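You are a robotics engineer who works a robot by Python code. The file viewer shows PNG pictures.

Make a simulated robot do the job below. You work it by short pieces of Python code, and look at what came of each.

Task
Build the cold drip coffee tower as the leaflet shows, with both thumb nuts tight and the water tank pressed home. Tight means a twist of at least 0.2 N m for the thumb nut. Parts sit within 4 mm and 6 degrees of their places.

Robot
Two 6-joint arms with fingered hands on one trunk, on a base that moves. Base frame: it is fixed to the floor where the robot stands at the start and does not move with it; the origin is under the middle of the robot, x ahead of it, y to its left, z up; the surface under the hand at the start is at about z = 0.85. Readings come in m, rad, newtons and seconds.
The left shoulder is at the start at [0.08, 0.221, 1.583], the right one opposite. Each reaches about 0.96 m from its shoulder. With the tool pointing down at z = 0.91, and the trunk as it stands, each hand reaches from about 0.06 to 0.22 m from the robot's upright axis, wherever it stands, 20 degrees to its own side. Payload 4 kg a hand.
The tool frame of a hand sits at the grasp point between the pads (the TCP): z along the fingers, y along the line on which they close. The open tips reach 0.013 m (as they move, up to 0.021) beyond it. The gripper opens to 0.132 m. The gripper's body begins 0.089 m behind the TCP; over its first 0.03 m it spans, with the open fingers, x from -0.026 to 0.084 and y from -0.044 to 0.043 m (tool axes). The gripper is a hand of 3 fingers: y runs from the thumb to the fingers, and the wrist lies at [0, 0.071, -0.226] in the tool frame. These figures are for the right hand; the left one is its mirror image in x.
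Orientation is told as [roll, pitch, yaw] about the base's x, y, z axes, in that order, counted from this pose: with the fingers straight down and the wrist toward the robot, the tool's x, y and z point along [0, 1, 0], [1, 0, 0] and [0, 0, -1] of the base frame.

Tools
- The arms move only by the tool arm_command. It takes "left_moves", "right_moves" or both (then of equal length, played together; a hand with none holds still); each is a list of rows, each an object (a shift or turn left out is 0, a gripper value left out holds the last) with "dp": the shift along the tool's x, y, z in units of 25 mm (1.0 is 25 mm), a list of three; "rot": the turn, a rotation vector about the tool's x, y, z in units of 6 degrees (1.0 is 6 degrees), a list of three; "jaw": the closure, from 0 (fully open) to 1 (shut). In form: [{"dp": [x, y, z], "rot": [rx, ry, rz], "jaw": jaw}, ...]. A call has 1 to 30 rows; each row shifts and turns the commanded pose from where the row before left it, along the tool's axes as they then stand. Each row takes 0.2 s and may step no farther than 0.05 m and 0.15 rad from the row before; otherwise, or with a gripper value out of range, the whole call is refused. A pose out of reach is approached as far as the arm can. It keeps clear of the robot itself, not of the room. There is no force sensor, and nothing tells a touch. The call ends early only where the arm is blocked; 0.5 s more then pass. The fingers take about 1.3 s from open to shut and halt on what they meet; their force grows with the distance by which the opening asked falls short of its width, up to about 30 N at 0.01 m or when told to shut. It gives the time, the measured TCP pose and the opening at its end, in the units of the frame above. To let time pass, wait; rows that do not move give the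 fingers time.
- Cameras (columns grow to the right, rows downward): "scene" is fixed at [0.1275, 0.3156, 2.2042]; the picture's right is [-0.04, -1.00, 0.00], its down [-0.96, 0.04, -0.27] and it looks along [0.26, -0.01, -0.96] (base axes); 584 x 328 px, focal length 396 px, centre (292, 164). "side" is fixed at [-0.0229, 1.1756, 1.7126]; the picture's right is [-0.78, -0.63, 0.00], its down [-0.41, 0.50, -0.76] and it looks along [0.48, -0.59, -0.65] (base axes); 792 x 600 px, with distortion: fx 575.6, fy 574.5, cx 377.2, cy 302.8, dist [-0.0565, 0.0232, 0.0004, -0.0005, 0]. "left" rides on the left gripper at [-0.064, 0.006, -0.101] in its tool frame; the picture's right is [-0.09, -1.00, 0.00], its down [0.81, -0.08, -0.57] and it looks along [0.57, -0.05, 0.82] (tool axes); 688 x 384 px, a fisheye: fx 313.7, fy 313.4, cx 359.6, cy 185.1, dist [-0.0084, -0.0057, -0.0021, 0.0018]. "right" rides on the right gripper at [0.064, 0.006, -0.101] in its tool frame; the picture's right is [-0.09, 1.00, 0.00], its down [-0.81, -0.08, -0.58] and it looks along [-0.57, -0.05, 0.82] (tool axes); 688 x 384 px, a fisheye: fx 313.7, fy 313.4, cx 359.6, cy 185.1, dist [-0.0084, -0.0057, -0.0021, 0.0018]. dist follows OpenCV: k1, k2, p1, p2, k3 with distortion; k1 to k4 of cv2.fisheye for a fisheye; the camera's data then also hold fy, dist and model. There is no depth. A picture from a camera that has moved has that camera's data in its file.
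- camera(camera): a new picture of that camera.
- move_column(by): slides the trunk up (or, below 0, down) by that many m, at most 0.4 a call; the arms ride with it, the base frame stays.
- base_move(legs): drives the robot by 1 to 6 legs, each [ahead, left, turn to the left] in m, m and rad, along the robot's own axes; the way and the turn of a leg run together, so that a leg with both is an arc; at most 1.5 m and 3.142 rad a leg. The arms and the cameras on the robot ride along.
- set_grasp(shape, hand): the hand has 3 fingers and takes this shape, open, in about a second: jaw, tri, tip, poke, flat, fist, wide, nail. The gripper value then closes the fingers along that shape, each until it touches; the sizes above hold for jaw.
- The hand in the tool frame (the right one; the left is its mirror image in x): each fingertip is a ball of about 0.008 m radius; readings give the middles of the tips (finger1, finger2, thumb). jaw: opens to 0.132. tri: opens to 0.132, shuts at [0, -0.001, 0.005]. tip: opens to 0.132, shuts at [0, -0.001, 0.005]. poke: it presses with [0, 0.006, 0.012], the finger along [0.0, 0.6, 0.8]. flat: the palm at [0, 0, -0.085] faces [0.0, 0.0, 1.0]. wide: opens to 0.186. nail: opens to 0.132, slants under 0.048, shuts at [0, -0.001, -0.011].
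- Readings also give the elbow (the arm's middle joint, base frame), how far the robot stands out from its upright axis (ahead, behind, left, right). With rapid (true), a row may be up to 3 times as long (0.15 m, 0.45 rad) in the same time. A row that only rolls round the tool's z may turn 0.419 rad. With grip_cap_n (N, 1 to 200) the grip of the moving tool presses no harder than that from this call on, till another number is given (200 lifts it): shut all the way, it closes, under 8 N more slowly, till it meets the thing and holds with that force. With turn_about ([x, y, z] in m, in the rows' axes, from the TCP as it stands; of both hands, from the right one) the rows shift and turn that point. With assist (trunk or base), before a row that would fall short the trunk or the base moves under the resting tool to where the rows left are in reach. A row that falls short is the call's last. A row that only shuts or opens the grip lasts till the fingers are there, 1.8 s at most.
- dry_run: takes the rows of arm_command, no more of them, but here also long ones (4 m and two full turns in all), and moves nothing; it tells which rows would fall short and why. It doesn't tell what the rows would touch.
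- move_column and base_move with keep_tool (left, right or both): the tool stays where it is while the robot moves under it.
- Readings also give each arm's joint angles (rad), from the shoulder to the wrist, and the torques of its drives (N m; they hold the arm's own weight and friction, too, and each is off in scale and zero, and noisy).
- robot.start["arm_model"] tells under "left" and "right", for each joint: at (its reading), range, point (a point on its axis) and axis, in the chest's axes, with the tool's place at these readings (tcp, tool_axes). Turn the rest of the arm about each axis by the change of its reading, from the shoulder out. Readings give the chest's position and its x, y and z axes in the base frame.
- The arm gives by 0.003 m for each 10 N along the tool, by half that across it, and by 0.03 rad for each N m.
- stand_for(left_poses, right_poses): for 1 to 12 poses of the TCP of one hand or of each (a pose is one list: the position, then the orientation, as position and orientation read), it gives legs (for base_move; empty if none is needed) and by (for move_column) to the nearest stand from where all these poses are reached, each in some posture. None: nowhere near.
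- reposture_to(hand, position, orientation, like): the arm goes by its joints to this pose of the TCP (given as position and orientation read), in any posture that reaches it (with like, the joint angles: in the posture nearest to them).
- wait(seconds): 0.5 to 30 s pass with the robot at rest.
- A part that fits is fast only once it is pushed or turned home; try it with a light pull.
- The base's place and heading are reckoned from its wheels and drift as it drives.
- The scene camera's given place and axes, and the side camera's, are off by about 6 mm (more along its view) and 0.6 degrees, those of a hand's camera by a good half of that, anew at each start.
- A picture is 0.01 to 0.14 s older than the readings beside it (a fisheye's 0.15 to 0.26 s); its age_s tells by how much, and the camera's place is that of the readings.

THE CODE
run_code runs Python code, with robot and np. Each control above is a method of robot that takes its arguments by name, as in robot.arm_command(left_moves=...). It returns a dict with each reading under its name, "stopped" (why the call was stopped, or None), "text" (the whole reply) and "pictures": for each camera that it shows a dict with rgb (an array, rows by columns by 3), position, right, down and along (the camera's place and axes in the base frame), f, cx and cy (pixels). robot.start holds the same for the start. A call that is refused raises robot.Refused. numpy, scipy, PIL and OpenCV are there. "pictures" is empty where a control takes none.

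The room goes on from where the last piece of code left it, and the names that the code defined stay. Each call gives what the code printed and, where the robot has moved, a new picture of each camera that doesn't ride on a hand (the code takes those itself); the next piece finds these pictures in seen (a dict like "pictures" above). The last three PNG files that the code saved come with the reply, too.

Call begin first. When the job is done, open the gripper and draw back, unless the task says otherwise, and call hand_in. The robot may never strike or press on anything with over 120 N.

Request:
begin()

```text
The code runs in /workdir/runs/start0.
time_s: 0.0
left_position: [0.6279, 0.2684, 0.9843]
left_orientation: [0.0, 0.002, 0.0]
left_finger_gap: 0.1321
left_shape: jaw
left_fingertips: [[-0.0117, 0.0743, 0.006], [0.0114, 0.0737, 0.0049], [-0.0001, -0.0746, 0.0038]]
left_joint angles: [0.077, 0.841, 0.0, 0.394, -0.052, -1.93, -0.077]
left_joint torques: [-0.08, 29.23, 0.97, 4.25, -0.04, -0.56, 0.14]
left_elbow: [0.3855, 0.2465, 1.3614]
right_position: [0.6709, -0.234, 1.0606]
right_orientation: [0.0, 0.004, 0.001]
right_finger_gap: 0.1317
right_shape: jaw
right_fingertips: [[0.0118, 0.0733, 0.0056], [-0.0118, 0.0738, 0.005], [-0.0002, -0.0744, 0.0035]]
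right_joint angles: [0.017, 0.993, 0.0, 0.33, -0.012, -2.018, -0.019]
right_joint torques: [0.59, 25.43, -1.31, 5.89, 0.15, -0.42, 0.09]
right_elbow: [0.4153, -0.2245, 1.4072]
trunk travel left (down, up): [-0.836, 0.004]
robot x, y, heading: [-0.0017, -0.0027, 0.003]
stands out: [0.797, 0.29, 0.31, 0.294]
chest position: [0.0061, -0.0007, 1.5822]
chest axes: [[1.0, 0.0, -0.004], [0.0, 1.0, -0.0001], [0.004, 0.0001, 1.0]]
at 0 s; pictures: scene, side
```

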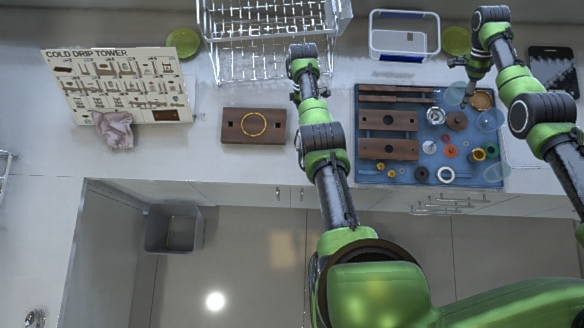

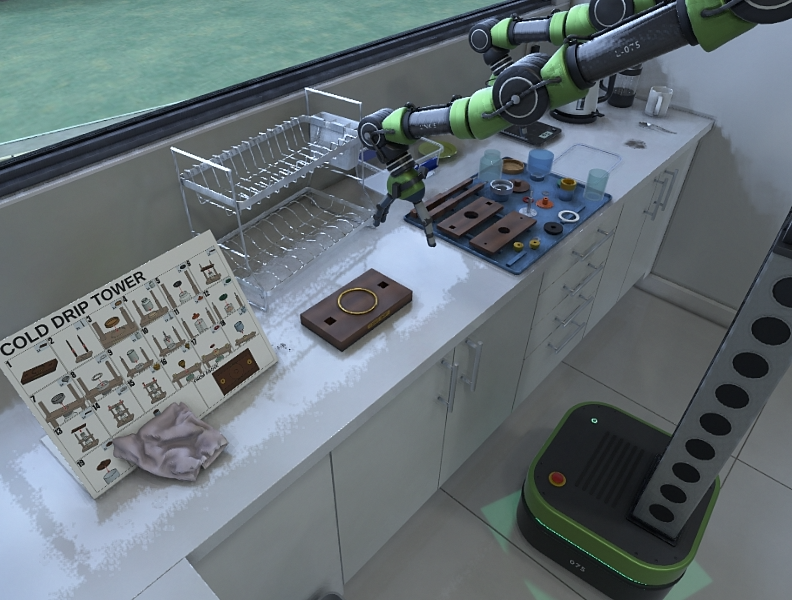

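```python
import cv2, json
from PIL import Image
print(robot.start.keys())
print(robot.start['arm_model'])
def save(name, rgb, s=1):
    im=Image.fromarray(np.asarray(rgb).astype(np.uint8))
    if s!=1: im=im.resize((int(im.width*s),int(im.height*s)),Image.LANCZOS)
    im.save(name)
for c in ['left','right']:
    r=robot.camera(camera=c)
    p=r['pictures'][c]
    print({k:v for k,v in p.items() if k!='rgb'})
    save(c+'.png',p['rgb'],2)
p=robot.start['pictures']['scene']
print({k:v for k,v in p.items() if k!='rgb'})
save('scene.png',p['rgb'],3)
p=robot.start['pictures']['side']
print({k:v for k,v in p.items() if k!='rgb'})
import time
```

```text
dict_keys(['stopped', 'text', 'time_s', 'left_position', 'left_orientation', 'left_finger_gap', 'left_shape', 'left_fingertips', 'left_joint angles', 'left_joint torques', 'left_elbow', 'right_position', 'right_orientation', 'right_finger_gap', 'right_shape', 'right_fingertips', 'right_joint angles', 'right_joint torques', 'right_elbow', 'trunk travel left (down, up)', 'robot x, y, heading', 'stands out', 'chest position', 'chest axes', 'pictures', 'arm_model'])
{'left': {'at': [0.07645, 0.8416, 0.0, 0.39427, -0.05219, -1.92964, -0.07714], 'range': [[-1.8675, 1.8675], [-1.15192, 2.16421], [0.0, 0.0], [0.03491, 2.56563], [-2.86234, 2.86234], [-2.00713, 2.00713], [-3.00197, 3.00197]], 'point': [[0.0732, 0.2207, 0.1041], [0.0736, 0.2207, 0.0005], [0.1576, 0.2271, -0.0742], [0.3785, 0.244, -0.2199], [0.4694, 0.2509, -0.2913], [0.6887, 0.2677, -0.3669], [0.6441, 0.2677, -0.4208]], 'axis': [[-0.004, -0.0001, 1.0], [0.0764, -0.9971, 0.0002], [0.0, 0.0, 0.0], [0.0764, -0.9971, 0.0002], [-0.943, -0.0722, 0.325], [0.0594, -0.997, -0.0492], [0.6379, 0.0, 0.7701]], 'slides': [False, False, False, False, False, False, False], 'tcp': [0.6195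, 0.2677, -0.5929], 'tool_axes': [[-0.0001, 1.0, 0.0001], [1.0, 0.0001, 0.0064], [0.0064, 0.0001, -1.0]]}, 'right': {'at': [0.01833, 0.99309, 0.0, 0.32934, -0.01292, -2.0183, -0.01972], 'range': [[-1.8675, 1.8675], [-1.15192, 2.16421], [0.0, 0.0], [0.03491, 2.56563], [-2.86234, 2.86234], [-2.00713, 2.00713], [-3.00197, 3.00197]], 'point': [[0.0732, -0.221, 0.104], [0.0736, -0.221, 0.0004], [0.1681, -0.2227, -0.0606], [0.4091, -0.2271, -0.1712], [0.5061, -0.2289, -0.2345], [0.7317, -0.233, -0.2908], [0.6871, -0.233, -0.3447]], 'axis': [[0.004, 0.0001, -1.0], [-0.0183, -0.9998, -0.0002], [0.0, 0.0, 0.0], [-0.0183, -0.9998, -0.0002], [0.9701, -0.0177, -0.2419], [-0.0152, -0.9998, 0.0124], [-0.6381, 0.0001, -0.77]], 'slides': [False, False, False, False, False, False, False], 'tcp': [0.6624, -0.233, -0.5168], 'tool_axes': [[0.0, 1.0, 0.0001], [1.0, 0.0, 0.0062], [0.0062, 0.0001, -1.0]]}}
{'position': array([0.6339, 0.2028, 1.0867]), 'right': array([-0.9957, -0.0933,  0.0013]), 'down': array([-0.0755,  0.8144,  0.5753]), 'along': array([-0.0547,  0.5727, -0.818 ]), 'f': 313.7, 'cx': 359.6, 'cy': 185.1, 'fy': 313.4, 'dist': array([-0.0084, -0.0057, -0.0021,  0.0018]), 'model': 'fisheye', 'age_s': 0.21}
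{'position': array([ 0.6769, -0.1692,  1.1618]), 'right': array([ 0.9956, -0.0936, -0.0035]), 'down': array([-0.0745, -0.8144,  0.5755]), 'along': array([-0.0568, -0.5728, -0.8177]), 'f': 313.7, 'cx': 359.6, 'cy': 185.1, 'fy': 313.4, 'dist': array([-0.0084, -0.0057, -0.0021,  0.0018]), 'model': 'fisheye', 'age_s': 0.192}
{'position': array([0.1275, 0.3156, 2.2042]), 'right': array([-0.0445, -0.999 ,  0.    ]), 'down': array([-0.9633,  0.0429, -0.265 ]), 'along': array([ 0.2648, -0.0118, -0.9642]), 'f': 395.5, 'cx': 292.0, 'cy': 164.0, 'age_s': 0.021}
{'position': array([-0.0229,  1.1756,  1.7126]), 'right': array([-0.7791, -0.6269,  0.    ]), 'down': array([-0.4057,  0.5043, -0.7623]), 'along': array([ 0.4778, -0.5939, -0.6472]), 'f': 575.6, 'cx': 377.2, 'cy': 302.8, 'fy': 574.5, 'dist': array([-0.0565,  0.0232,  0.0004, -0.0005,  0.    ]), 'model': 'radial', 'age_s': 0.042}
at 0 s; pictures: left.png, right.png, scene.png
```

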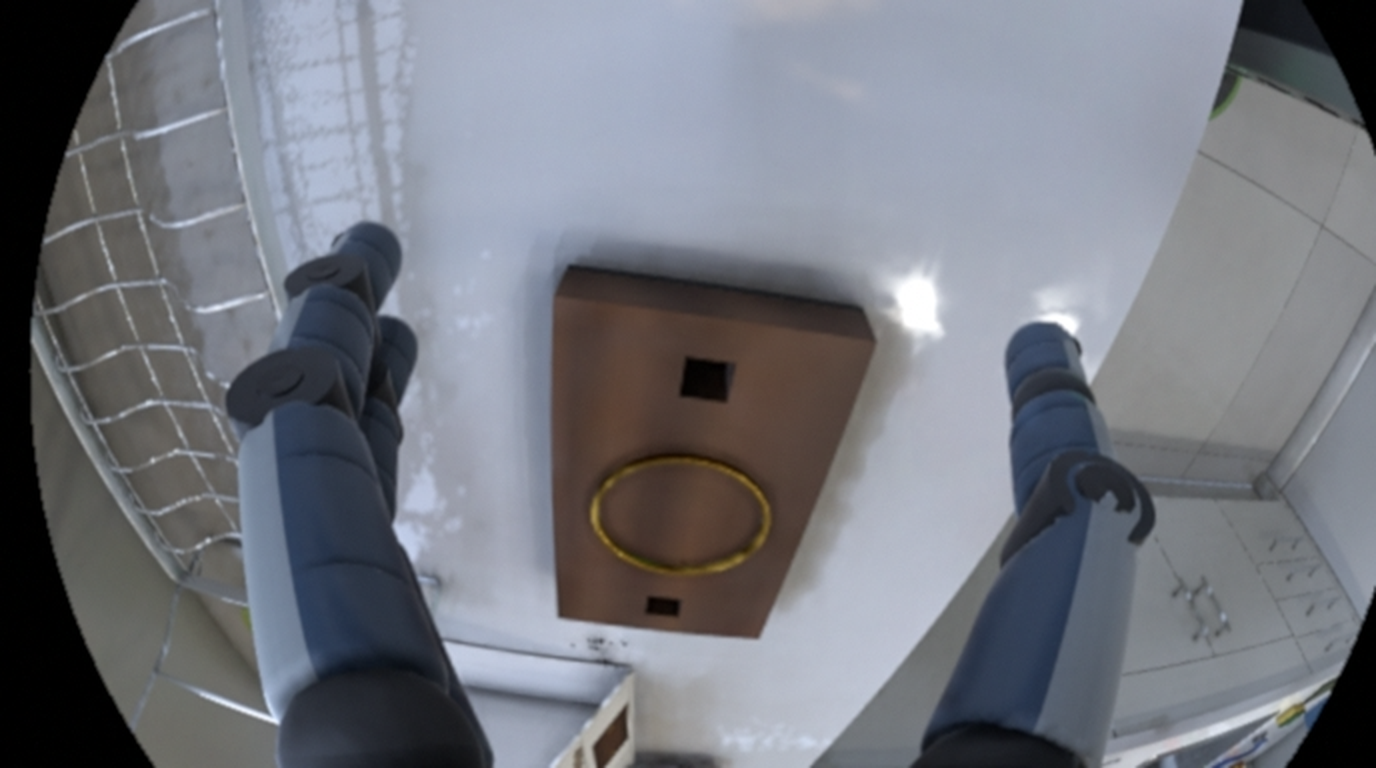

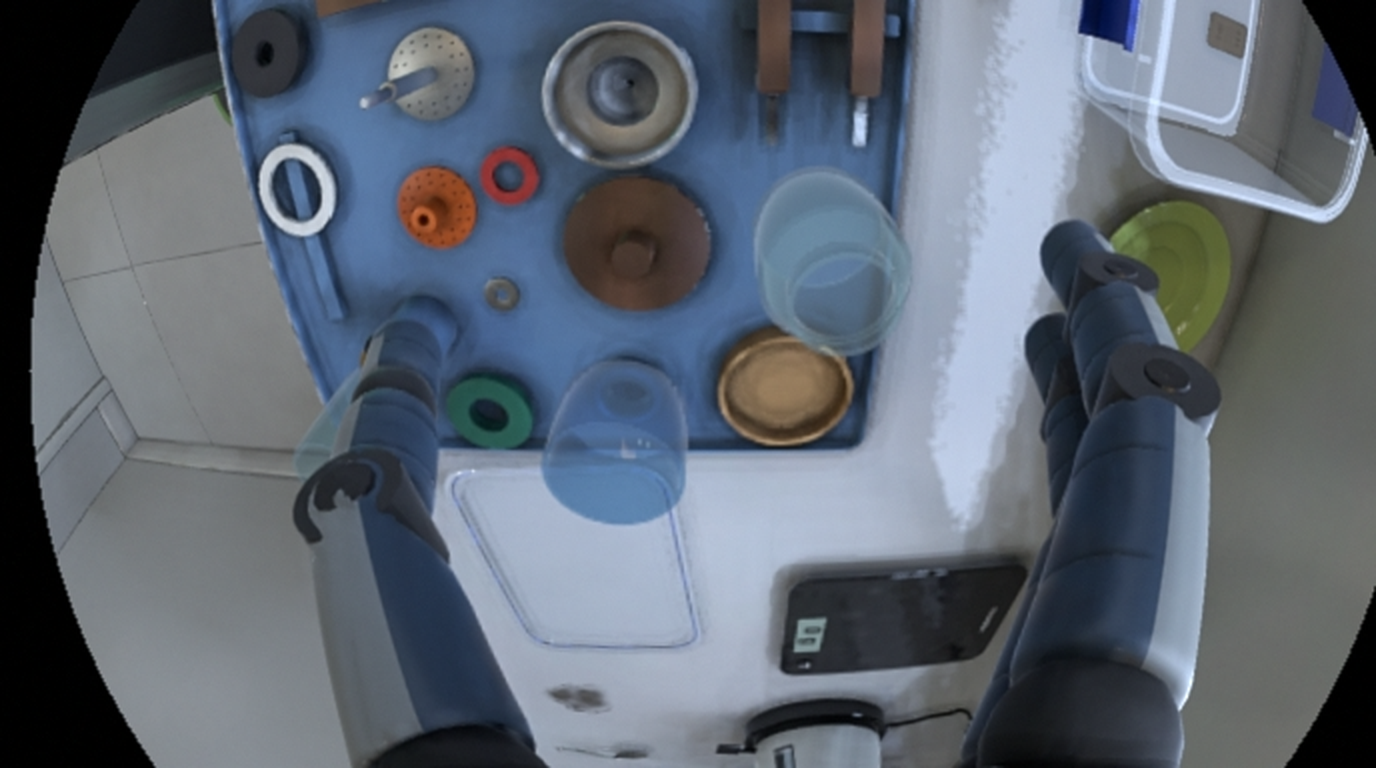

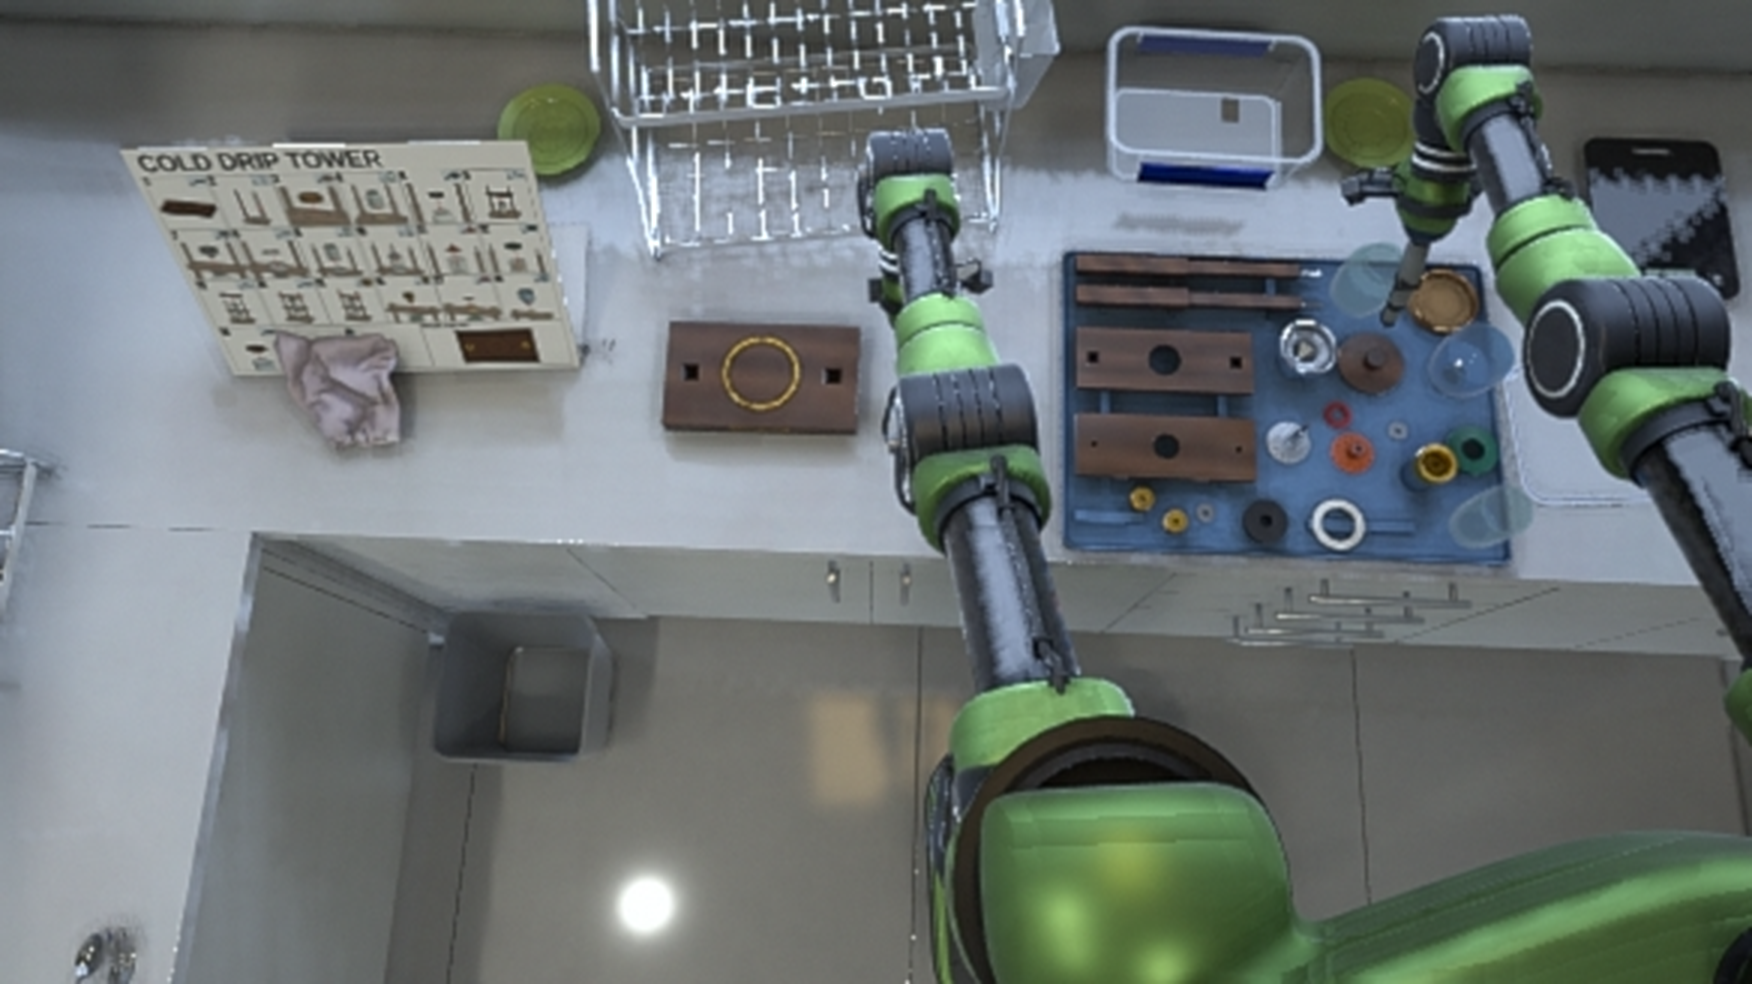

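```python
p=robot.start['pictures']['side']
save('a.png',p['rgb'][220:510,0:290],5)
save('b.png',p['rgb'][130:290,390:630],6)
print(robot.start['text'])
```

```text
time_s: 0.0
left_position: [0.6279, 0.2684, 0.9843]
left_orientation: [0.0, 0.002, 0.0]
left_finger_gap: 0.1321
left_shape: jaw
left_fingertips: [[-0.0117, 0.0743, 0.006], [0.0114, 0.0737, 0.0049], [-0.0001, -0.0746, 0.0038]]
left_joint angles: [0.077, 0.841, 0.0, 0.394, -0.052, -1.93, -0.077]
left_joint torques: [-0.08, 29.23, 0.97, 4.25, -0.04, -0.56, 0.14]
left_elbow: [0.3855, 0.2465, 1.3614]
right_position: [0.6709, -0.234, 1.0606]
right_orientation: [0.0, 0.004, 0.001]
right_finger_gap: 0.1317
right_shape: jaw
right_fingertips: [[0.0118, 0.0733, 0.0056], [-0.0118, 0.0738, 0.005], [-0.0002, -0.0744, 0.0035]]
right_joint angles: [0.017, 0.993, 0.0, 0.33, -0.012, -2.018, -0.019]
right_joint torques: [0.59, 25.43, -1.31, 5.89, 0.15, -0.42, 0.09]
right_elbow: [0.4153, -0.2245, 1.4072]
trunk travel left (down, up): [-0.836, 0.004]
robot x, y, heading: [-0.0017, -0.0027, 0.003]
stands out: [0.797, 0.29, 0.31, 0.294]
chest position: [0.0061, -0.0007, 1.5822]
chest axes: [[1.0, 0.0, -0.004], [0.0, 1.0, -0.0001], [0.004, 0.0001, 1.0]]
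at 0 s; pictures: a.png, b.png
```

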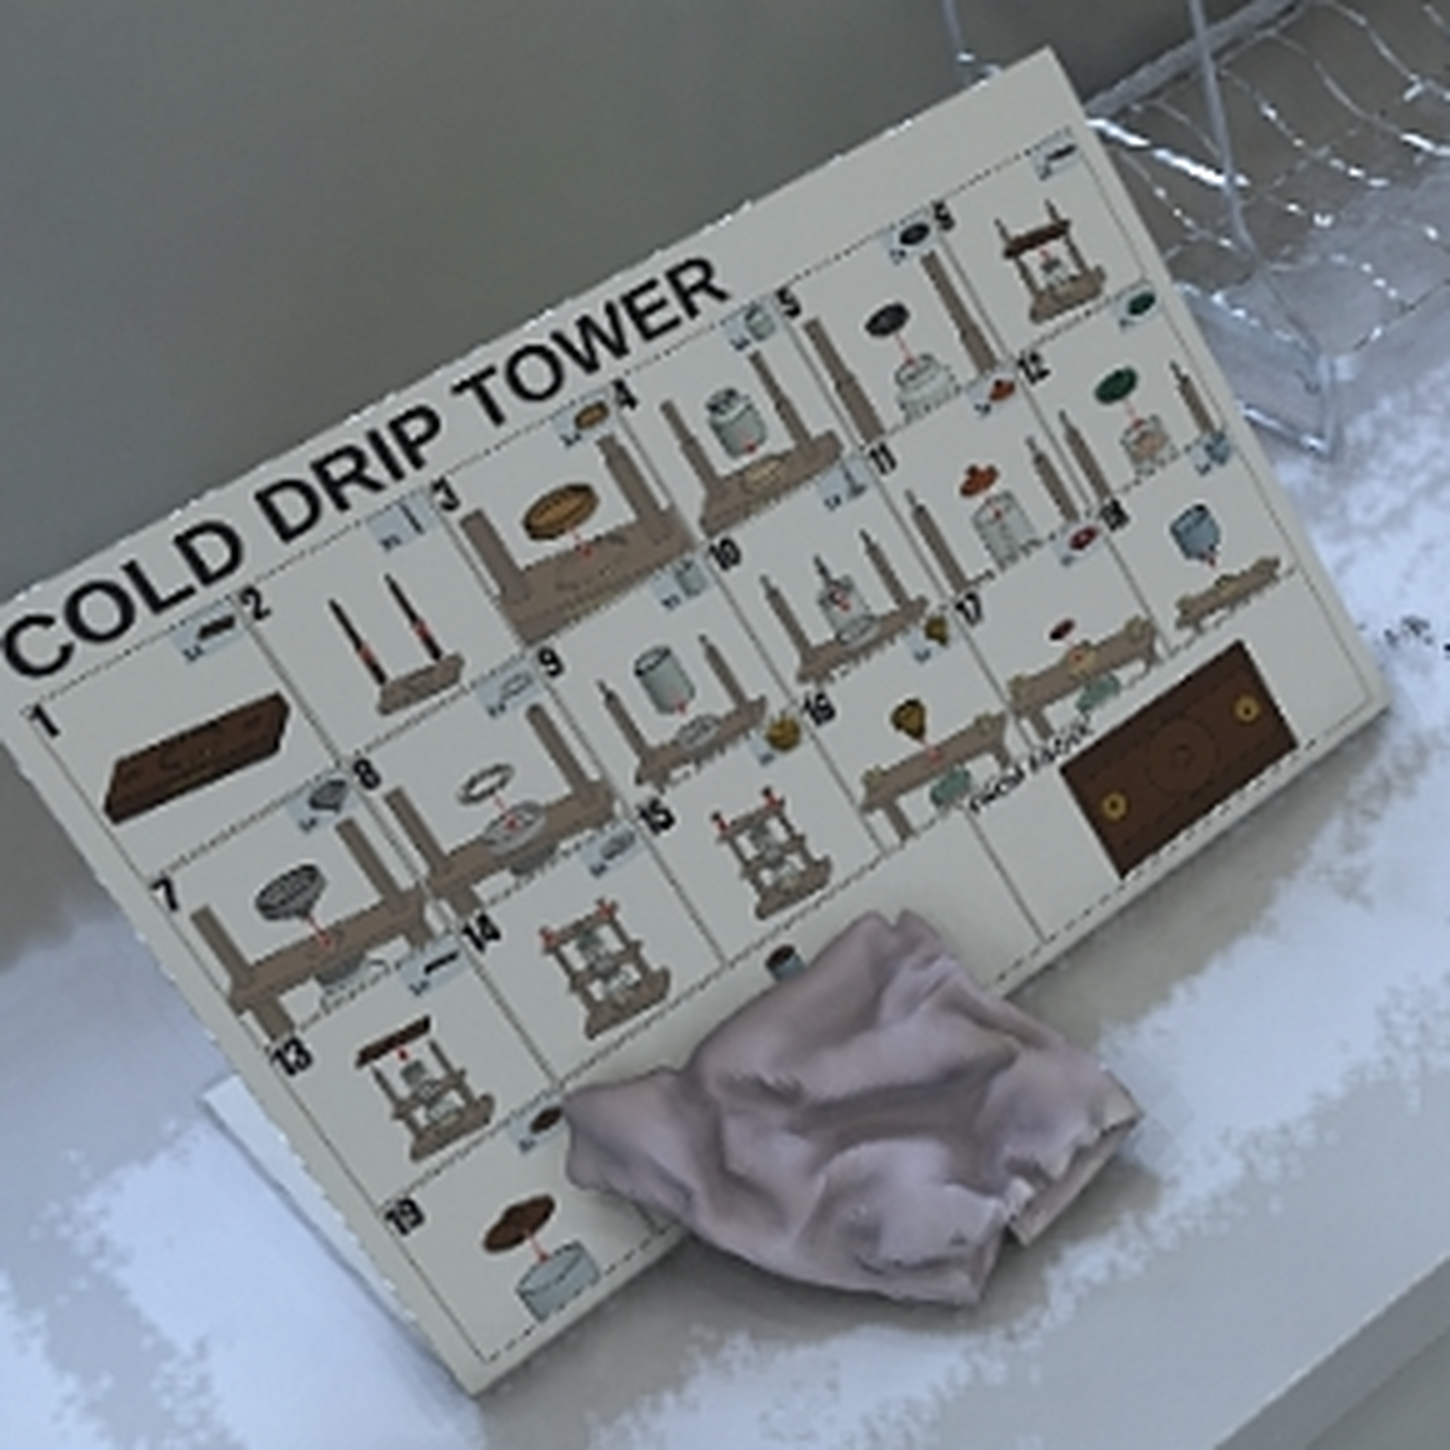

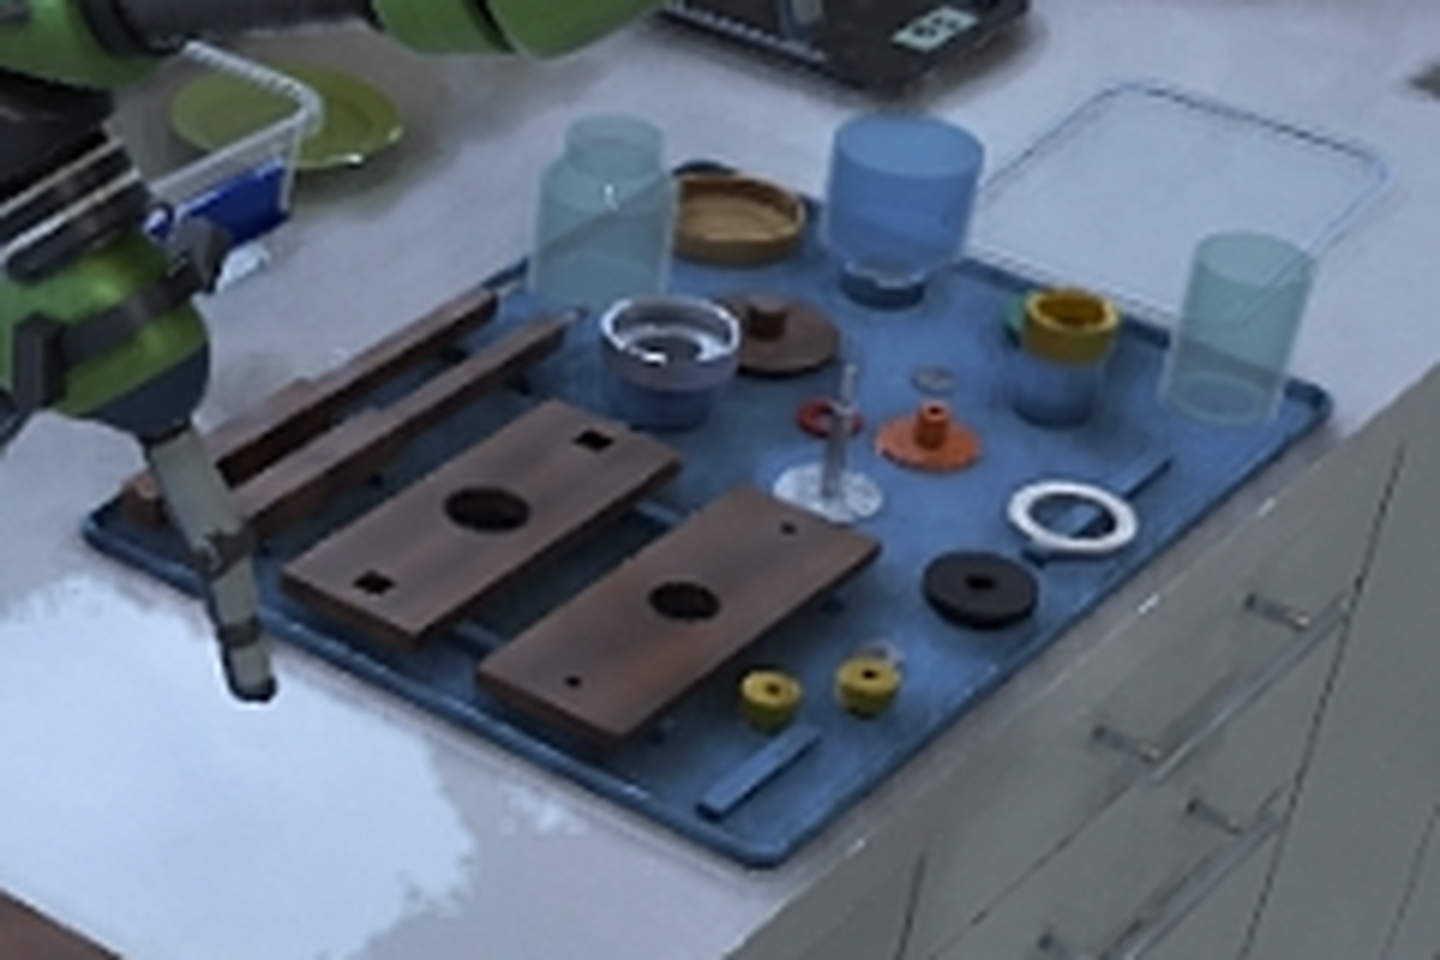

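```python
lib = r'''
import numpy as np, cv2, pickle, time
from PIL import Image, ImageDraw
from scipy.spatial.transform import Rotation as Rot
from scipy.optimize import least_squares
np.set_printoptions(precision=4,suppress=True,linewidth=160)
R0=np.array([[0,1,0],[1,0,0],[0,0,-1.]])
D=np.pi/180
def A(*x): return np.array(x,float)
def rpy2R(o): return Rot.from_euler('xyz',o).as_matrix()@R0
def R2rpy(R): return Rot.from_matrix(R@R0.T).as_euler('xyz')
def RR(r=0,p=0,y=0): return rpy2R(np.array([r,p,y])*D)
def rv(v): return Rot.from_rotvec(v).as_matrix()
def lg(R): return Rot.from_matrix(R).as_rotvec()
def unit(v): v=np.asarray(v,float); return v/np.linalg.norm(v)
def save(name, rgb, s=1):
    im=Image.fromarray(np.clip(np.asarray(rgb),0,255).astype(np.uint8))
    if s!=1: im=im.resize((int(im.width*s),int(im.height*s)),Image.BICUBIC)
    im.save(name)
def camR(c): return np.array([c['right'],c['down'],c['along']],float).T
def proj(c,P):
    P=np.asarray(P,float); Q=(P-np.asarray(c['position']))@camR(c)
    m=c.get('model'); fx=c['f']; fy=c.get('fy',fx)
    if m=='fisheye':
        r=np.hypot(Q[...,0],Q[...,1]); th=np.arctan2(r,Q[...,2]); k=c['dist']
        td=th*(1+k[0]*th**2+k[1]*th**4+k[2]*th**6+k[3]*th**8); s=td/np.maximum(r,1e-12)
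        x=Q[...,0]*s; y=Q[...,1]*s
    else:
        x=Q[...,0]/Q[...,2]; y=Q[...,1]/Q[...,2]
        if m=='radial':
            k1,k2,p1,p2,k3=c['dist']; r2=x*x+y*y; g=1+k1*r2+k2*r2**2+k3*r2**3
            x,y=x*g+2*p1*x*y+p2*(r2+2*x*x), y*g+p1*(r2+2*y*y)+2*p2*x*y
    return np.stack([fx*x+c['cx'],fy*y+c['cy']],-1)
def ray(c,uv):
    uv=np.asarray(uv,float); fx=c['f']; fy=c.get('fy',fx); m=c.get('model')
    x=(uv[...,0]-c['cx'])/fx; y=(uv[...,1]-c['cy'])/fy
    if m=='fisheye':
        td=np.hypot(x,y); th=td.copy(); k=c['dist']
        for _ in range(10): th=td/(1+k[0]*th**2+k[1]*th**4+k[2]*th**6+k[3]*th**8)
        s=np.sin(th)/np.maximum(td,1e-12); Q=np.stack([x*s,y*s,np.cos(th)],-1)
    else:
        if m=='radial':
            k1,k2,p1,p2,k3=c['dist']; x0,y0=x,y
            for _ in range(10):
                r2=x*x+y*y; g=1+k1*r2+k2*r2**2+k3*r2**3
                x,y=(x0-2*p1*x*y-p2*(r2+2*x*x))/g,(y0-p1*(r2+2*y*y)-2*p2*x*y)/g
        Q=np.stack([x,y,np.ones_like(x)],-1); Q=Q/np.linalg.norm(Q,axis=-1,keepdims=True)
    return Q@camR(c).T
def onz(c,uv,z):
    d=ray(c,uv); o=np.asarray(c['position']); t=(z-o[2])/d[...,2]
    return o+d*np.asarray(t)[...,None]
def tri(obs):
    M=np.zeros((3,3)); b=np.zeros(3)
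    for c,uv in obs:
        d=ray(c,uv); W=np.eye(3)-np.outer(d,d); M+=W; b+=W@np.asarray(c['position'])
    P=np.linalg.solve(M,b)
    return P,[np.round(proj(c,P)-np.asarray(uv),1) for c,uv in obs]
def sample(c,P):
    uv=proj(c,P).astype(np.float32)
    return cv2.remap(np.asarray(c['rgb']),uv[...,0],uv[...,1],cv2.INTER_CUBIC)
def plane(c,o,ex,ey,w,h,res):
    u,v=np.meshgrid(np.arange(int(w/res))*res,np.arange(int(h/res))*res)
    return sample(c,np.asarray(o)+u[...,None]*np.asarray(ex)+v[...,None]*np.asarray(ey))
def ortho(c,ctr,half=0.05,n=800,grid=0.01,halfy=None):
    # top view on plane z=ctr[2]; up=+x, left=+y
    hy=halfy or half; res=2*hy/n
    x1=ctr[0]+half; y1=ctr[1]+hy
    im=plane(c,[x1,y1,ctr[2]],[0,-1,0],[-1,0,0],2*hy+1e-9,2*half+1e-9,res).copy()
    if grid:
        H,W=im.shape[:2]
        xs=np.arange(np.ceil((x1-2*half)/grid),np.floor(x1/grid)+1)*grid
        ys=np.arange(np.ceil((y1-2*hy)/grid),np.floor(y1/grid)+1)*grid
        for x in xs:
            v=int(round((x1-x)/res)); cv2.putText(im,'%.0f'%(x*1000),(2,v+4),0,0.4,(255,255,0),1,cv2.LINE_AA)
            for y in ys:
                u=int(round((y1-y)/res)); cv2.drawMarker(im,(u,v),(255,255,0),cv2.MARKER_CROSS,5,1)
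        for y in ys:
            u=int(round((y1-y)/res)); cv2.putText(im,'%.0f'%(y*1000),(u-14,12),0,0.4,(255,255,0),1,cv2.LINE_AA)
    return im
def vcam(c,target,fov=60,n=900,up=(0,0,1),m=None):
    o=np.asarray(c['position']); a=unit(np.asarray(target)-o); r=unit(np.cross(a,up)); d=np.cross(a,r)
    m=m or n; f=n/2/np.tan(fov*D/2)
    v=dict(position=o,right=r,down=d,along=a,f=f,cx=n/2,cy=m/2)
    uu,vv=np.meshgrid(np.arange(n),np.arange(m))
    v['rgb']=sample(c,o+ray(v,np.stack([uu,vv],-1)))
    return v
def crop(c,u0,v0,u1,v1,s=4,tick=10):
    # zoomed crop with ticks in source pixels
    uu,vv=np.meshgrid(u0+np.arange(int((u1-u0)*s))/s,v0+np.arange(int((v1-v0)*s))/s)
    im=cv2.remap(np.asarray(c['rgb']),uu.astype(np.float32),vv.astype(np.float32),cv2.INTER_CUBIC)
    if tick:
        for u in range(int(np.ceil(u0/tick))*tick,int(u1),tick):
            x=int(round((u-u0)*s)); cv2.line(im,(x,0),(x,6),(255,255,0),1); cv2.putText(im,str(u),(x-12,18),0,0.38,(255,255,0),1,cv2.LINE_AA)
        for v in range(int(np.ceil(v0/tick))*tick,int(v1),tick):
            y=int(round((v-v0)*s)); cv2.line(im,(0,y),(6,y),(255,255,0),1); cv2.putText(im,str(v),(8,y+4),0,0.38,(255,255,0),1,cv2.LINE_AA)
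    return im
'''
open('lib1.py','w').write(lib); exec(lib)
AM=robot.start['arm_model']
S=dict(robot.start)
def fkc(h,q):
    m=AM[h]; R=np.eye(3); t=np.zeros(3); pts=[]; axs=[]
    for i in range(7):
        a=np.array(m['axis'][i]); p=np.array(m['point'][i])
        pw=R@p+t; aw=R@a; pts.append(pw); axs.append(aw)
        if i==2: continue
        Ri=rv(unit(aw)*(q[i]-m['at'][i]))
        R=Ri@R; t=Ri@(t-pw)+pw
    T=np.array(m['tool_axes']).T
    U,_,V=np.linalg.svd(T); T=U@V
    return R@np.array(m['tcp'])+t, R@T, np.array(pts), np.array(axs)
def chest(): return np.array(S['chest position']), np.array(S['chest axes']).T
def fk(h,q,ch=None):
    cp,cR=ch or chest(); p,R,pts,axs=fkc(h,q)
    return cp+cR@p, cR@R, cp+pts@cR.T, axs@cR.T
IDX=[0,1,3,4,5,6]
def ik(h,p,R,q0=None,ch=None,it=60):
    q=np.array(S[h+'_joint angles'] if q0 is None else q0,float); rg=np.array(AM[h]['range'])
    for k in range(it):
        pp,RRr,pts,axs=fk(h,q,ch)
        e=np.r_[p-pp,0.3*lg(R@RRr.T)]
        if np.linalg.norm(e)<1e-4: break
        J=np.array([np.r_[np.cross(axs[i],pp-pts[i]),0.3*axs[i]] for i in IDX]).T
        dq=np.linalg.solve(J.T@J+1e-4*np.eye(6),J.T@e); n=np.abs(dq).max()
        if n>0.4: dq*=0.4/n
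        q[IDX]+=dq; q=np.clip(q,rg[:,0],rg[:,1])
    return q,np.linalg.norm(e)
for h in ['left','right']:
    print(fk(h,S[h+'_joint angles'])[:2], S[h+'_position'])
sc=robot.start['pictures']['scene']; sd=robot.start['pictures']['side']
for n,a,b in [('leaf BL',(78,125),(95,498)),('leaf BR',(193,122),(278,362)),('leaf TR',(175.5,47),(209.5,229.5)),('hole L',(230.3,124),(330,320.5)),('hole R',(277.5,125.3),(384,285)),('tray FL',(355,182.5),(517,274))]:
    print(n,tri([(sc,a),(sd,b)]))
print(onz(sc,[[41,50],[85,178],[300,185],[500,192]],0.85))
```

```text
(array([0.6227, 0.2672, 0.9864]), array([[-0.0008,  1.    ,  0.0012],
       [ 1.    ,  0.0008, -0.0002],
       [-0.0002,  0.0012, -1.    ]])) [0.6279, 0.2684, 0.9843]
(array([ 0.6667, -0.2328,  1.0629]), array([[-0.0006,  1.    ,  0.0031],
       [ 1.    ,  0.0006,  0.0004],
       [ 0.0004,  0.0031, -1.    ]])) [0.6709, -0.234, 1.0606]
leaf BL (array([0.6802, 1.0747, 0.8396]), [array([0.9, 1.4]), array([-3.2, -1.5])])
leaf BR (array([0.6725, 0.6537, 0.838 ]), [array([0.8, 1.7]), array([-2.8, -1.6])])
leaf TR (array([0.8228, 0.6487, 1.1038]), [array([0.6, 1.1]), array([-1.6, -1.1])])
hole L (array([0.6483, 0.5129, 0.8692]), [array([0.5, 1.2]), array([-1.9, -1.1])])
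hole R (array([0.6334, 0.3431, 0.8715]), [array([0.6, 1.6]), array([-2.3, -1.3])])
tray FL (array([0.4184, 0.0807, 0.8495]), [array([0.3, 1.1]), array([-1.4, -0.7])])
[[ 0.998   1.2458  0.85  ]
 [ 0.4808  1.0286  0.85  ]
 [ 0.422   0.2744  0.85  ]
 [ 0.3661 -0.4203  0.85  ]]
at 0 s; pictures: none, as the robot has not moved
```

```python
lib2 = r'''
def upd(r):
    for k,v in r.items():
        if k not in ('pictures',): S[k]=v
    return r
def pose(h): return np.array(S[h+'_position'],float), rpy2R(np.array(S[h+'_orientation'],float))
def gap(h): return S[h+'_finger_gap']
def st(h=None):
    for k in ([h] if h else ['left','right']):
        p,R=pose(k)
        print(k,'p',p,'rpy',np.round(R2rpy(R)/D,1),'gap',gap(k),'q',S[k+'_joint angles'],'t',S['time_s'],'stopped',S.get('stopped'))
def mkrows(p0,R0_,wps,step=0.03,astep=0.1):
    rows=[]; p=p0.copy(); R=R0_.copy()
    for w in wps:
        p1=p.copy() if w[0] is None else np.asarray(w[0],float); R1=R.copy() if w[1] is None else w[1]
        jaw=w[2] if len(w)>2 else None
        dr=lg(R.T@R1); n=max(1,int(np.ceil(np.linalg.norm(p1-p)/step-1e-9)),int(np.ceil(np.linalg.norm(dr)/astep-1e-9)))
        d=(p1-p)/n
        for i in range(n):
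            row={'dp':[float(x) for x in R.T@d/0.025],'rot':[float(x) for x in dr/n/(6*D)]}
            if jaw is not None: row['jaw']=float(jaw)
            rows.append(row); p=p+d; R=R@rv(dr/n)
    return rows
def send(h,rows,**kw):
    for i in range(0,len(rows),30):
        r=upd(robot.arm_command(**{h+'_moves':rows[i:i+30]},**kw))
        if r['stopped']: print('STOPPED',r['stopped']); break
    return r
def mv(h,p=None,R=None,jaw=None,step=0.03,astep=0.1,**kw):
    p0,Rr=pose(h)
    return send(h,mkrows(p0,Rr,[(p,R,jaw)],step,astep),**kw)
def path(h,wps,step=0.03,astep=0.1,**kw):
    p0,Rr=pose(h)
    return send(h,mkrows(p0,Rr,wps,step,astep),**kw)
def dry(h,wps,step=0.3,astep=0.6):
    p0,Rr=pose(h)
    r=robot.dry_run(**{h+'_moves':mkrows(p0,Rr,wps,step,astep)})
    return r['text']
def cam(c):
    r=robot.camera(camera=c); return r['pictures'][c]
'''
open('lib2.py','w').write(lib2); exec(lib2)
p,R=pose('left')
r=mv('left',p+A(0,0,0.1),R); print(r['text']); print(r['pictures'].keys())
r=send('left',[{}]); st('left')
r=send('left',[{}]); st('left')
print(dry('left',[(A(0.5,0.6,1.15),RR(0,0,-90))]))
```

```text
time_s: 0.9
left_position: [0.627, 0.2675, 0.9998]
left_orientation: [0.0, 0.004, 0.0]
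left_finger_gap: 0.1321
left_shape: jaw
left_fingertips: [[-0.0117, 0.0743, 0.006], [0.0114, 0.0737, 0.0049], [-0.0001, -0.0746, 0.0038]]
left_joint angles: [0.077, 0.785, 0.0, 0.548, -0.054, -2.028, -0.082]
left_joint torques: [-0.75, 29.5, 0.83, 4.9, 0.05, -0.49, 0.09]
left_elbow: [0.3723, 0.2435, 1.3445]
left hand out of reach, approached as far as the arm can: row 1 (row 1: joint 5 at its end (1 is at the shoulder); short by 0.012 m and 0.0 rad)
right_position: [0.6704, -0.2338, 1.0603]
right_orientation: [0.0, 0.006, 0.001]
right_finger_gap: 0.1317
right_shape: jaw
right_fingertips: [[0.0118, 0.0733, 0.0056], [-0.0118, 0.0738, 0.005], [-0.0002, -0.0744, 0.0035]]
right_joint angles: [0.017, 0.998, 0.0, 0.316, -0.012, -2.012, -0.019]
right_joint torques: [-0.02, 27.42, -1.14, 5.28, 0.03, -0.28, 0.07]
right_elbow: [0.4147, -0.2259, 1.4099]
left joints allow a turn about the tool's z of: [2.967, -3.142]
trunk travel left (down, up): [-0.836, 0.004]
robot x, y, heading: [-0.0017, -0.0027, 0.003]
stands out: [0.797, 0.29, 0.31, 0.294]
chest position: [0.0059, -0.0008, 1.5822]
chest axes: [[1.0, 0.0, -0.0039], [0.0, 1.0, -0.0001], [0.0039, 0.0001, 1.0]]
dict_keys([])
left p [0.627  0.2675 0.9998] rpy [0.  0.2 0. ] gap 0.1321 q [0.077, 0.785, 0.0, 0.548, -0.054, -2.03, -0.082] t 1.4 stopped None
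left p [0.6271 0.2675 0.9997] rpy [0.  0.2 0. ] gap 0.1321 q [0.077, 0.785, 0.0, 0.548, -0.054, -2.028, -0.082] t 1.8 stopped None
left hand would fall short: row 1, 2, 3 (row 1: joint 5 at its end (1 is at the shoulder); short by 0.127 m and 0.524 rad; another posture of the arm reaches the last pose; with assist the robot looks for a place from which the rows are in reach)
left fingertips at the last pose, as now bent (base frame): [[0.486, 0.526, 1.146], [0.51, 0.526, 1.146], [0.498, 0.675, 1.147]]
at 2 s; pictures: scene, side
```

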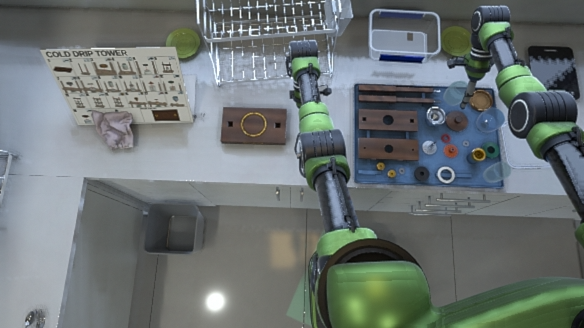

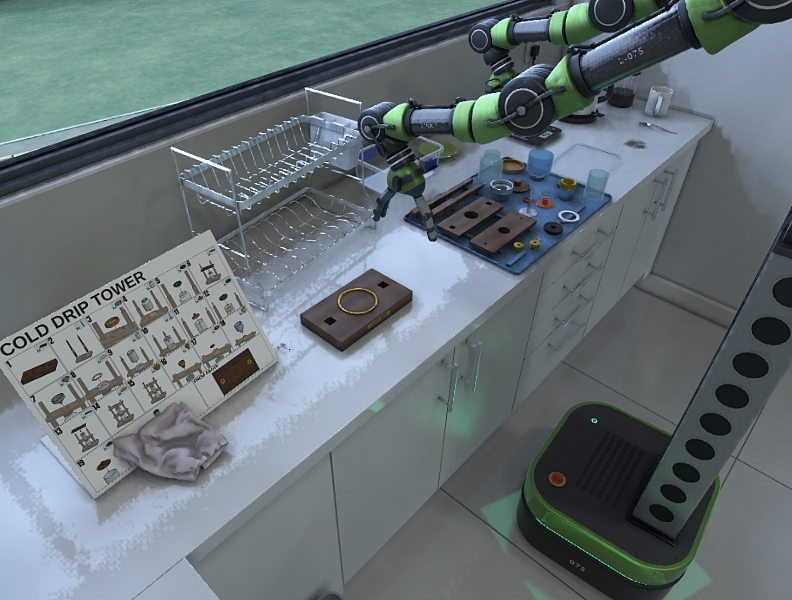

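```python
def ikm(h,p,R,ch=None,seeds=None):
    best=None
    sg=1
    for q0 in seeds or [[0,0.7,0,0.8,a,b,c] for a,b,c in [(0,-1.2,0),(0,-1.2,1.5),(0,-1.2,-1.5),(0,-1,2.7),(0,-1,-2.7),(0,0.8,2.7),(0,0.8,-2.7),(0,0.8,0)]]:
        q,e=ik(h,p,R,q0,ch,it=40)
        if e<1e-3: return q,e
        if best is None or e<best[1]: best=(q,e)
    return best
t=time.time()
for z in [0.87,1.0,1.12,1.25]:
    print('z',z)
    for r in [0.3,0.4,0.5,0.6,0.7,0.8]:
        s=''
        for yaw in [0,-30,-45,-60,-90,-120,-150,-170]:
            q,e=ikm('left',A(0.08+r,0.22,z),RR(0,0,yaw),seeds=[[0,0.7,0,0.8,0,-1.2,-yaw*D],[0,0.7,0,0.8,0,-1.2,yaw*D]])
            s+=(' %4d:[%.1f %.1f %.1f %.1f]'%(yaw,q[3],q[4],q[5],q[6]) if e<1e-3 else ' %4d:[       --       ]'%yaw)
        print(r,s)
print(time.time()-t)
```

```text
z 0.87
0.3     0:[       --       ]  -30:[1.4 -0.3 -2.0 -0.5]  -45:[1.4 -0.4 -1.9 -0.7]  -60:[1.4 -0.5 -1.8 -0.9]  -90:[1.5 -0.7 -1.6 -1.3] -120:[1.6 -0.7 -1.2 -1.7] -150:[1.6 -0.6 -0.8 -2.2] -170:[1.7 -0.2 -0.7 -2.8]
0.4     0:[0.9 -0.0 -1.9 -0.0]  -30:[1.0 -0.3 -1.9 -0.4]  -45:[1.0 -0.4 -1.8 -0.7]  -60:[1.1 -0.5 -1.7 -0.9]  -90:[1.2 -0.7 -1.5 -1.3] -120:[1.3 -0.7 -1.2 -1.7] -150:[1.4 -0.5 -0.8 -2.3] -170:[1.4 -0.2 -0.7 -2.8]
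0.5     0:[       --       ]  -30:[       --       ]  -45:[       --       ]  -60:[       --       ]  -90:[0.7 -0.7 -1.3 -1.2] -120:[0.9 -0.7 -1.1 -1.7] -150:[1.1 -0.6 -0.8 -2.2] -170:[1.1 -0.2 -0.6 -2.8]
0.6     0:[       --       ]  -30:[       --       ]  -45:[       --       ]  -60:[       --       ]  -90:[       --       ] -120:[       --       ] -150:[       --       ] -170:[0.3 -0.4 -0.3 -2.6]
0.7     0:[       --       ]  -30:[       --       ]  -45:[       --       ]  -60:[       --       ]  -90:[       --       ] -120:[       --       ] -150:[       --       ] -170:[       --       ]
0.8     0:[       --       ]  -30:[       --       ]  -45:[       --       ]  -60:[       --       ]  -90:[       --       ] -120:[       --       ] -150:[       --       ] -170:[       --       ]
z 1.0
0.3     0:[       --       ]  -30:[       --       ]  -45:[       --       ]  -60:[       --       ]  -90:[1.9 -0.7 -1.8 -1.5] -120:[2.0 -0.7 -1.5 -1.9] -150:[2.1 -0.5 -1.2 -2.4] -170:[2.1 -0.2 -1.0 -2.9]
0.4     0:[       --       ]  -30:[       --       ]  -45:[       --       ]  -60:[       --       ]  -90:[1.7 -0.7 -1.8 -1.5] -120:[1.8 -0.6 -1.5 -2.0] -150:[1.8 -0.4 -1.2 -2.5] -170:[1.9 -0.2 -1.1 -2.9]
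0.5     0:[       --       ]  -30:[       --       ]  -45:[       --       ]  -60:[1.1 -0.6 -2.0 -1.1]  -90:[1.3 -0.7 -1.7 -1.5] -120:[1.4 -0.6 -1.4 -1.9] -150:[1.5 -0.4 -1.1 -2.5] -170:[1.6 -0.2 -1.0 -2.9]
0.6     0:[       --       ]  -30:[       --       ]  -45:[       --       ]  -60:[       --       ]  -90:[0.7 -0.7 -1.5 -1.4] -120:[1.0 -0.7 -1.3 -1.9] -150:[1.1 -0.4 -1.0 -2.4] -170:[1.2 -0.2 -0.9 -2.9]
0.7     0:[       --       ]  -30:[       --       ]  -45:[       --       ]  -60:[       --       ]  -90:[       --       ] -120:[       --       ] -150:[       --       ] -170:[       --       ]
0.8     0:[       --       ]  -30:[       --       ]  -45:[       --       ]  -60:[       --       ]  -90:[       --       ] -120:[       --       ] -150:[       --       ] -170:[       --       ]
z 1.12
0.3     0:[       --       ]  -30:[       --       ]  -45:[       --       ]  -60:[       --       ]  -90:[       --       ] -120:[2.3 -0.7 -1.8 -2.1] -150:[2.4 -0.4 -1.5 -2.6] -170:[2.4 -0.1 -1.4 -2.9]
0.4     0:[       --       ]  -30:[       --       ]  -45:[       --       ]  -60:[       --       ]  -90:[       --       ] -120:[2.0 -0.7 -1.8 -2.2] -150:[2.1 -0.4 -1.5 -2.6] -170:[2.2 -0.1 -1.4 -3.0]
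0.5     0:[       --       ]  -30:[       --       ]  -45:[       --       ]  -60:[       --       ]  -90:[1.6 -0.8 -2.0 -1.7] -120:[1.7 -0.6 -1.7 -2.1] -150:[1.8 -0.4 -1.4 -2.6] -170:[1.9 -0.1 -1.4 -3.0]
0.6     0:[       --       ]  -30:[       --       ]  -45:[       --       ]  -60:[       --       ]  -90:[1.1 -0.7 -1.8 -1.6] -120:[1.3 -0.6 -1.5 -2.1] -150:[1.4 -0.4 -1.3 -2.6] -170:[1.5 -0.1 -1.2 -2.9]
0.7     0:[       --       ]  -30:[       --       ]  -45:[       --       ]  -60:[       --       ]  -90:[       --       ] -120:[0.6 -0.7 -1.3 -1.9] -150:[0.9 -0.4 -1.1 -2.5] -170:[0.9 -0.1 -1.0 -2.9]
0.8     0:[       --       ]  -30:[       --       ]  -45:[       --       ]  -60:[       --       ]  -90:[       --       ] -120:[       --       ] -150:[       --       ] -170:[       --       ]
z 1.25
0.3     0:[       --       ]  -30:[       --       ]  -45:[       --       ]  -60:[       --       ]  -90:[       --       ] -120:[       --       ] -150:[       --       ] -170:[       --       ]
0.4     0:[       --       ]  -30:[       --       ]  -45:[       --       ]  -60:[       --       ]  -90:[       --       ] -120:[       --       ] -150:[2.3 -0.4 -1.9 -2.8] -170:[       --       ]
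0.5     0:[       --       ]  -30:[       --       ]  -45:[       --       ]  -60:[       --       ]  -90:[       --       ] -120:[1.9 -0.7 -1.9 -2.4] -150:[2.0 -0.4 -1.8 -2.7] -170:[2.0 -0.1 -1.7 -3.0]
0.6     0:[       --       ]  -30:[       --       ]  -45:[       --       ]  -60:[       --       ]  -90:[       --       ] -120:[1.5 -0.6 -1.8 -2.3] -150:[1.6 -0.4 -1.6 -2.7] -170:[1.7 -0.1 -1.6 -3.0]
0.7     0:[       --       ]  -30:[       --       ]  -45:[       --       ]  -60:[       --       ]  -90:[0.5 -0.7 -1.7 -1.6] -120:[0.9 -0.6 -1.6 -2.1] -150:[1.1 -0.4 -1.4 -2.6] -170:[1.2 -0.1 -1.3 -3.0]
0.8     0:[       --       ]  -30:[       --       ]  -45:[       --       ]  -60:[       --       ]  -90:[       --       ] -120:[       --       ] -150:[       --       ] -170:[       --       ]
22.898564100265503
at 2 s; pictures: none, as the robot has not moved
```

```python
def Rx(a): return rv(A(a*D,0,0))
def Ry(a): return rv(A(0,a*D,0))
def Rz(a): return rv(A(0,0,a*D))
wl=[(A(0.62,0.268,1.02),Ry(-15)@RR(0,0,0)),(A(0.60,0.268,1.08),Ry(-25)@RR(0,0,-45)),(A(0.55,0.30,1.12),Ry(-25)@RR(0,0,-90))]
wr=[(A(0.66,-0.234,1.08),Ry(-15)@RR(0,0,0)),(A(0.62,-0.234,1.12),Ry(-25)@RR(0,0,45)),(A(0.55,-0.25,1.14),Ry(-25)@RR(0,0,90))]
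print(dry('left',wl,0.05,0.15)); print(dry('right',wr,0.05,0.15))
```

```text
left hand would fall short: row 1, 2, 3, 4, 5, 6, 7, 8, 9, 10, 11, 12, 13, 14 (row 1: joint 5 at its end (1 is at the shoulder); short by 0.011 m and 0.122 rad; another posture of the arm reaches the last pose; with assist the robot looks for a place from which the rows are in reach)
left fingertips at the last pose, as now bent (base frame): [[0.539, 0.226, 1.111], [0.561, 0.226, 1.122], [0.549, 0.375, 1.117]]
right hand would fall short: row 1, 2, 3, 4, 5, 6, 7, 8, 9, 10, 11, 12, 13, 14 (row 1: joint 5 at its end (1 is at the shoulder); short by 0.011 m and 0.14 rad; another posture of the arm reaches the last pose; with assist the robot looks for a place from which the rows are in reach)
right fingertips at the last pose, as now bent (base frame): [[0.537, -0.175, 1.133], [0.559, -0.175, 1.143], [0.547, -0.324, 1.139]]
at 2 s; pictures: scene, side
```

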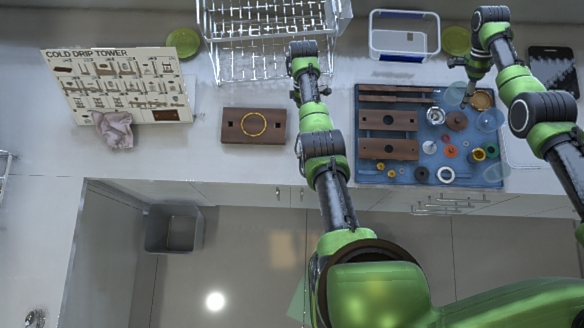

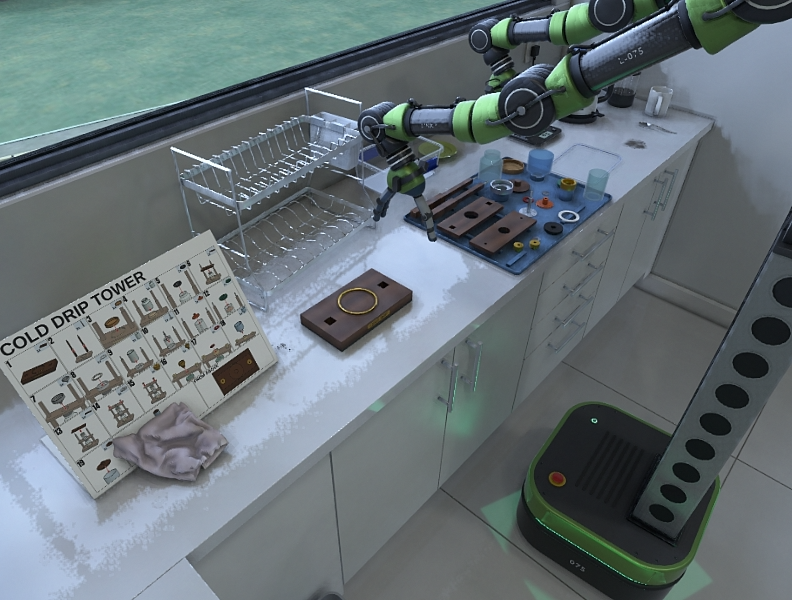

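```python
def jwps(h,p,R,q1=None,n=None,verbose=True):
    q0=np.array(S[h+'_joint angles'],float)
    if q1 is None:
        q1,e=ik(h,p,R,q0)
        if e>1e-3: q1,e=ikm(h,p,R)
        assert e<1e-3,(q1,e)
    pa,Ra=pose(h); pm,Rm=fk(h,q0)[:2]; pe,Re=fk(h,q1)[:2]
    n=n or max(2,int(np.abs(q1-q0).max()/0.09)+1)
    W=[]
    for s in np.arange(1,n+1)/n:
        pp,Rr=fk(h,q0+(q1-q0)*s)[:2]
        W.append((pp+(1-s)*(pa-pm)+s*(p-pe), rv((1-s)*lg(Ra@Rm.T)+s*lg(R@Re.T))@Rr))
    P=np.array([w[0] for w in W])
    if verbose: print(h,'q1',q1,'min',P.min(0),'max',P.max(0),'n',n)
    return W
wl=jwps('left',A(0.55,0.30,1.12),Ry(-25)@RR(0,0,-90))
wr=jwps('right',A(0.55,-0.25,1.14),Ry(-25)@RR(0,0,90))
print(dry('left',wl,0.05,0.15)); print(dry('right',wr,0.05,0.15))
```

```text
left q1 [ 0.0252  0.0349  0.      1.9889 -0.6872 -1.5688 -1.5989] min [0.55   0.2661 0.9947] max [0.6513 0.3    1.12  ] n 17
right q1 [-0.1131  0.0601  0.      2.0216 -0.7482 -1.6932 -1.5446] min [ 0.55   -0.25    1.0405] max [ 0.6948 -0.2187  1.14  ] n 19
every row is in reach
left fingertips at the last pose, as now bent (base frame): [[0.539, 0.226, 1.111], [0.561, 0.226, 1.122], [0.549, 0.375, 1.117]]
every row is in reach
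right fingertips at the last pose, as now bent (base frame): [[0.537, -0.175, 1.133], [0.559, -0.175, 1.143], [0.547, -0.324, 1.139]]
at 2 s; pictures: scene, side
```

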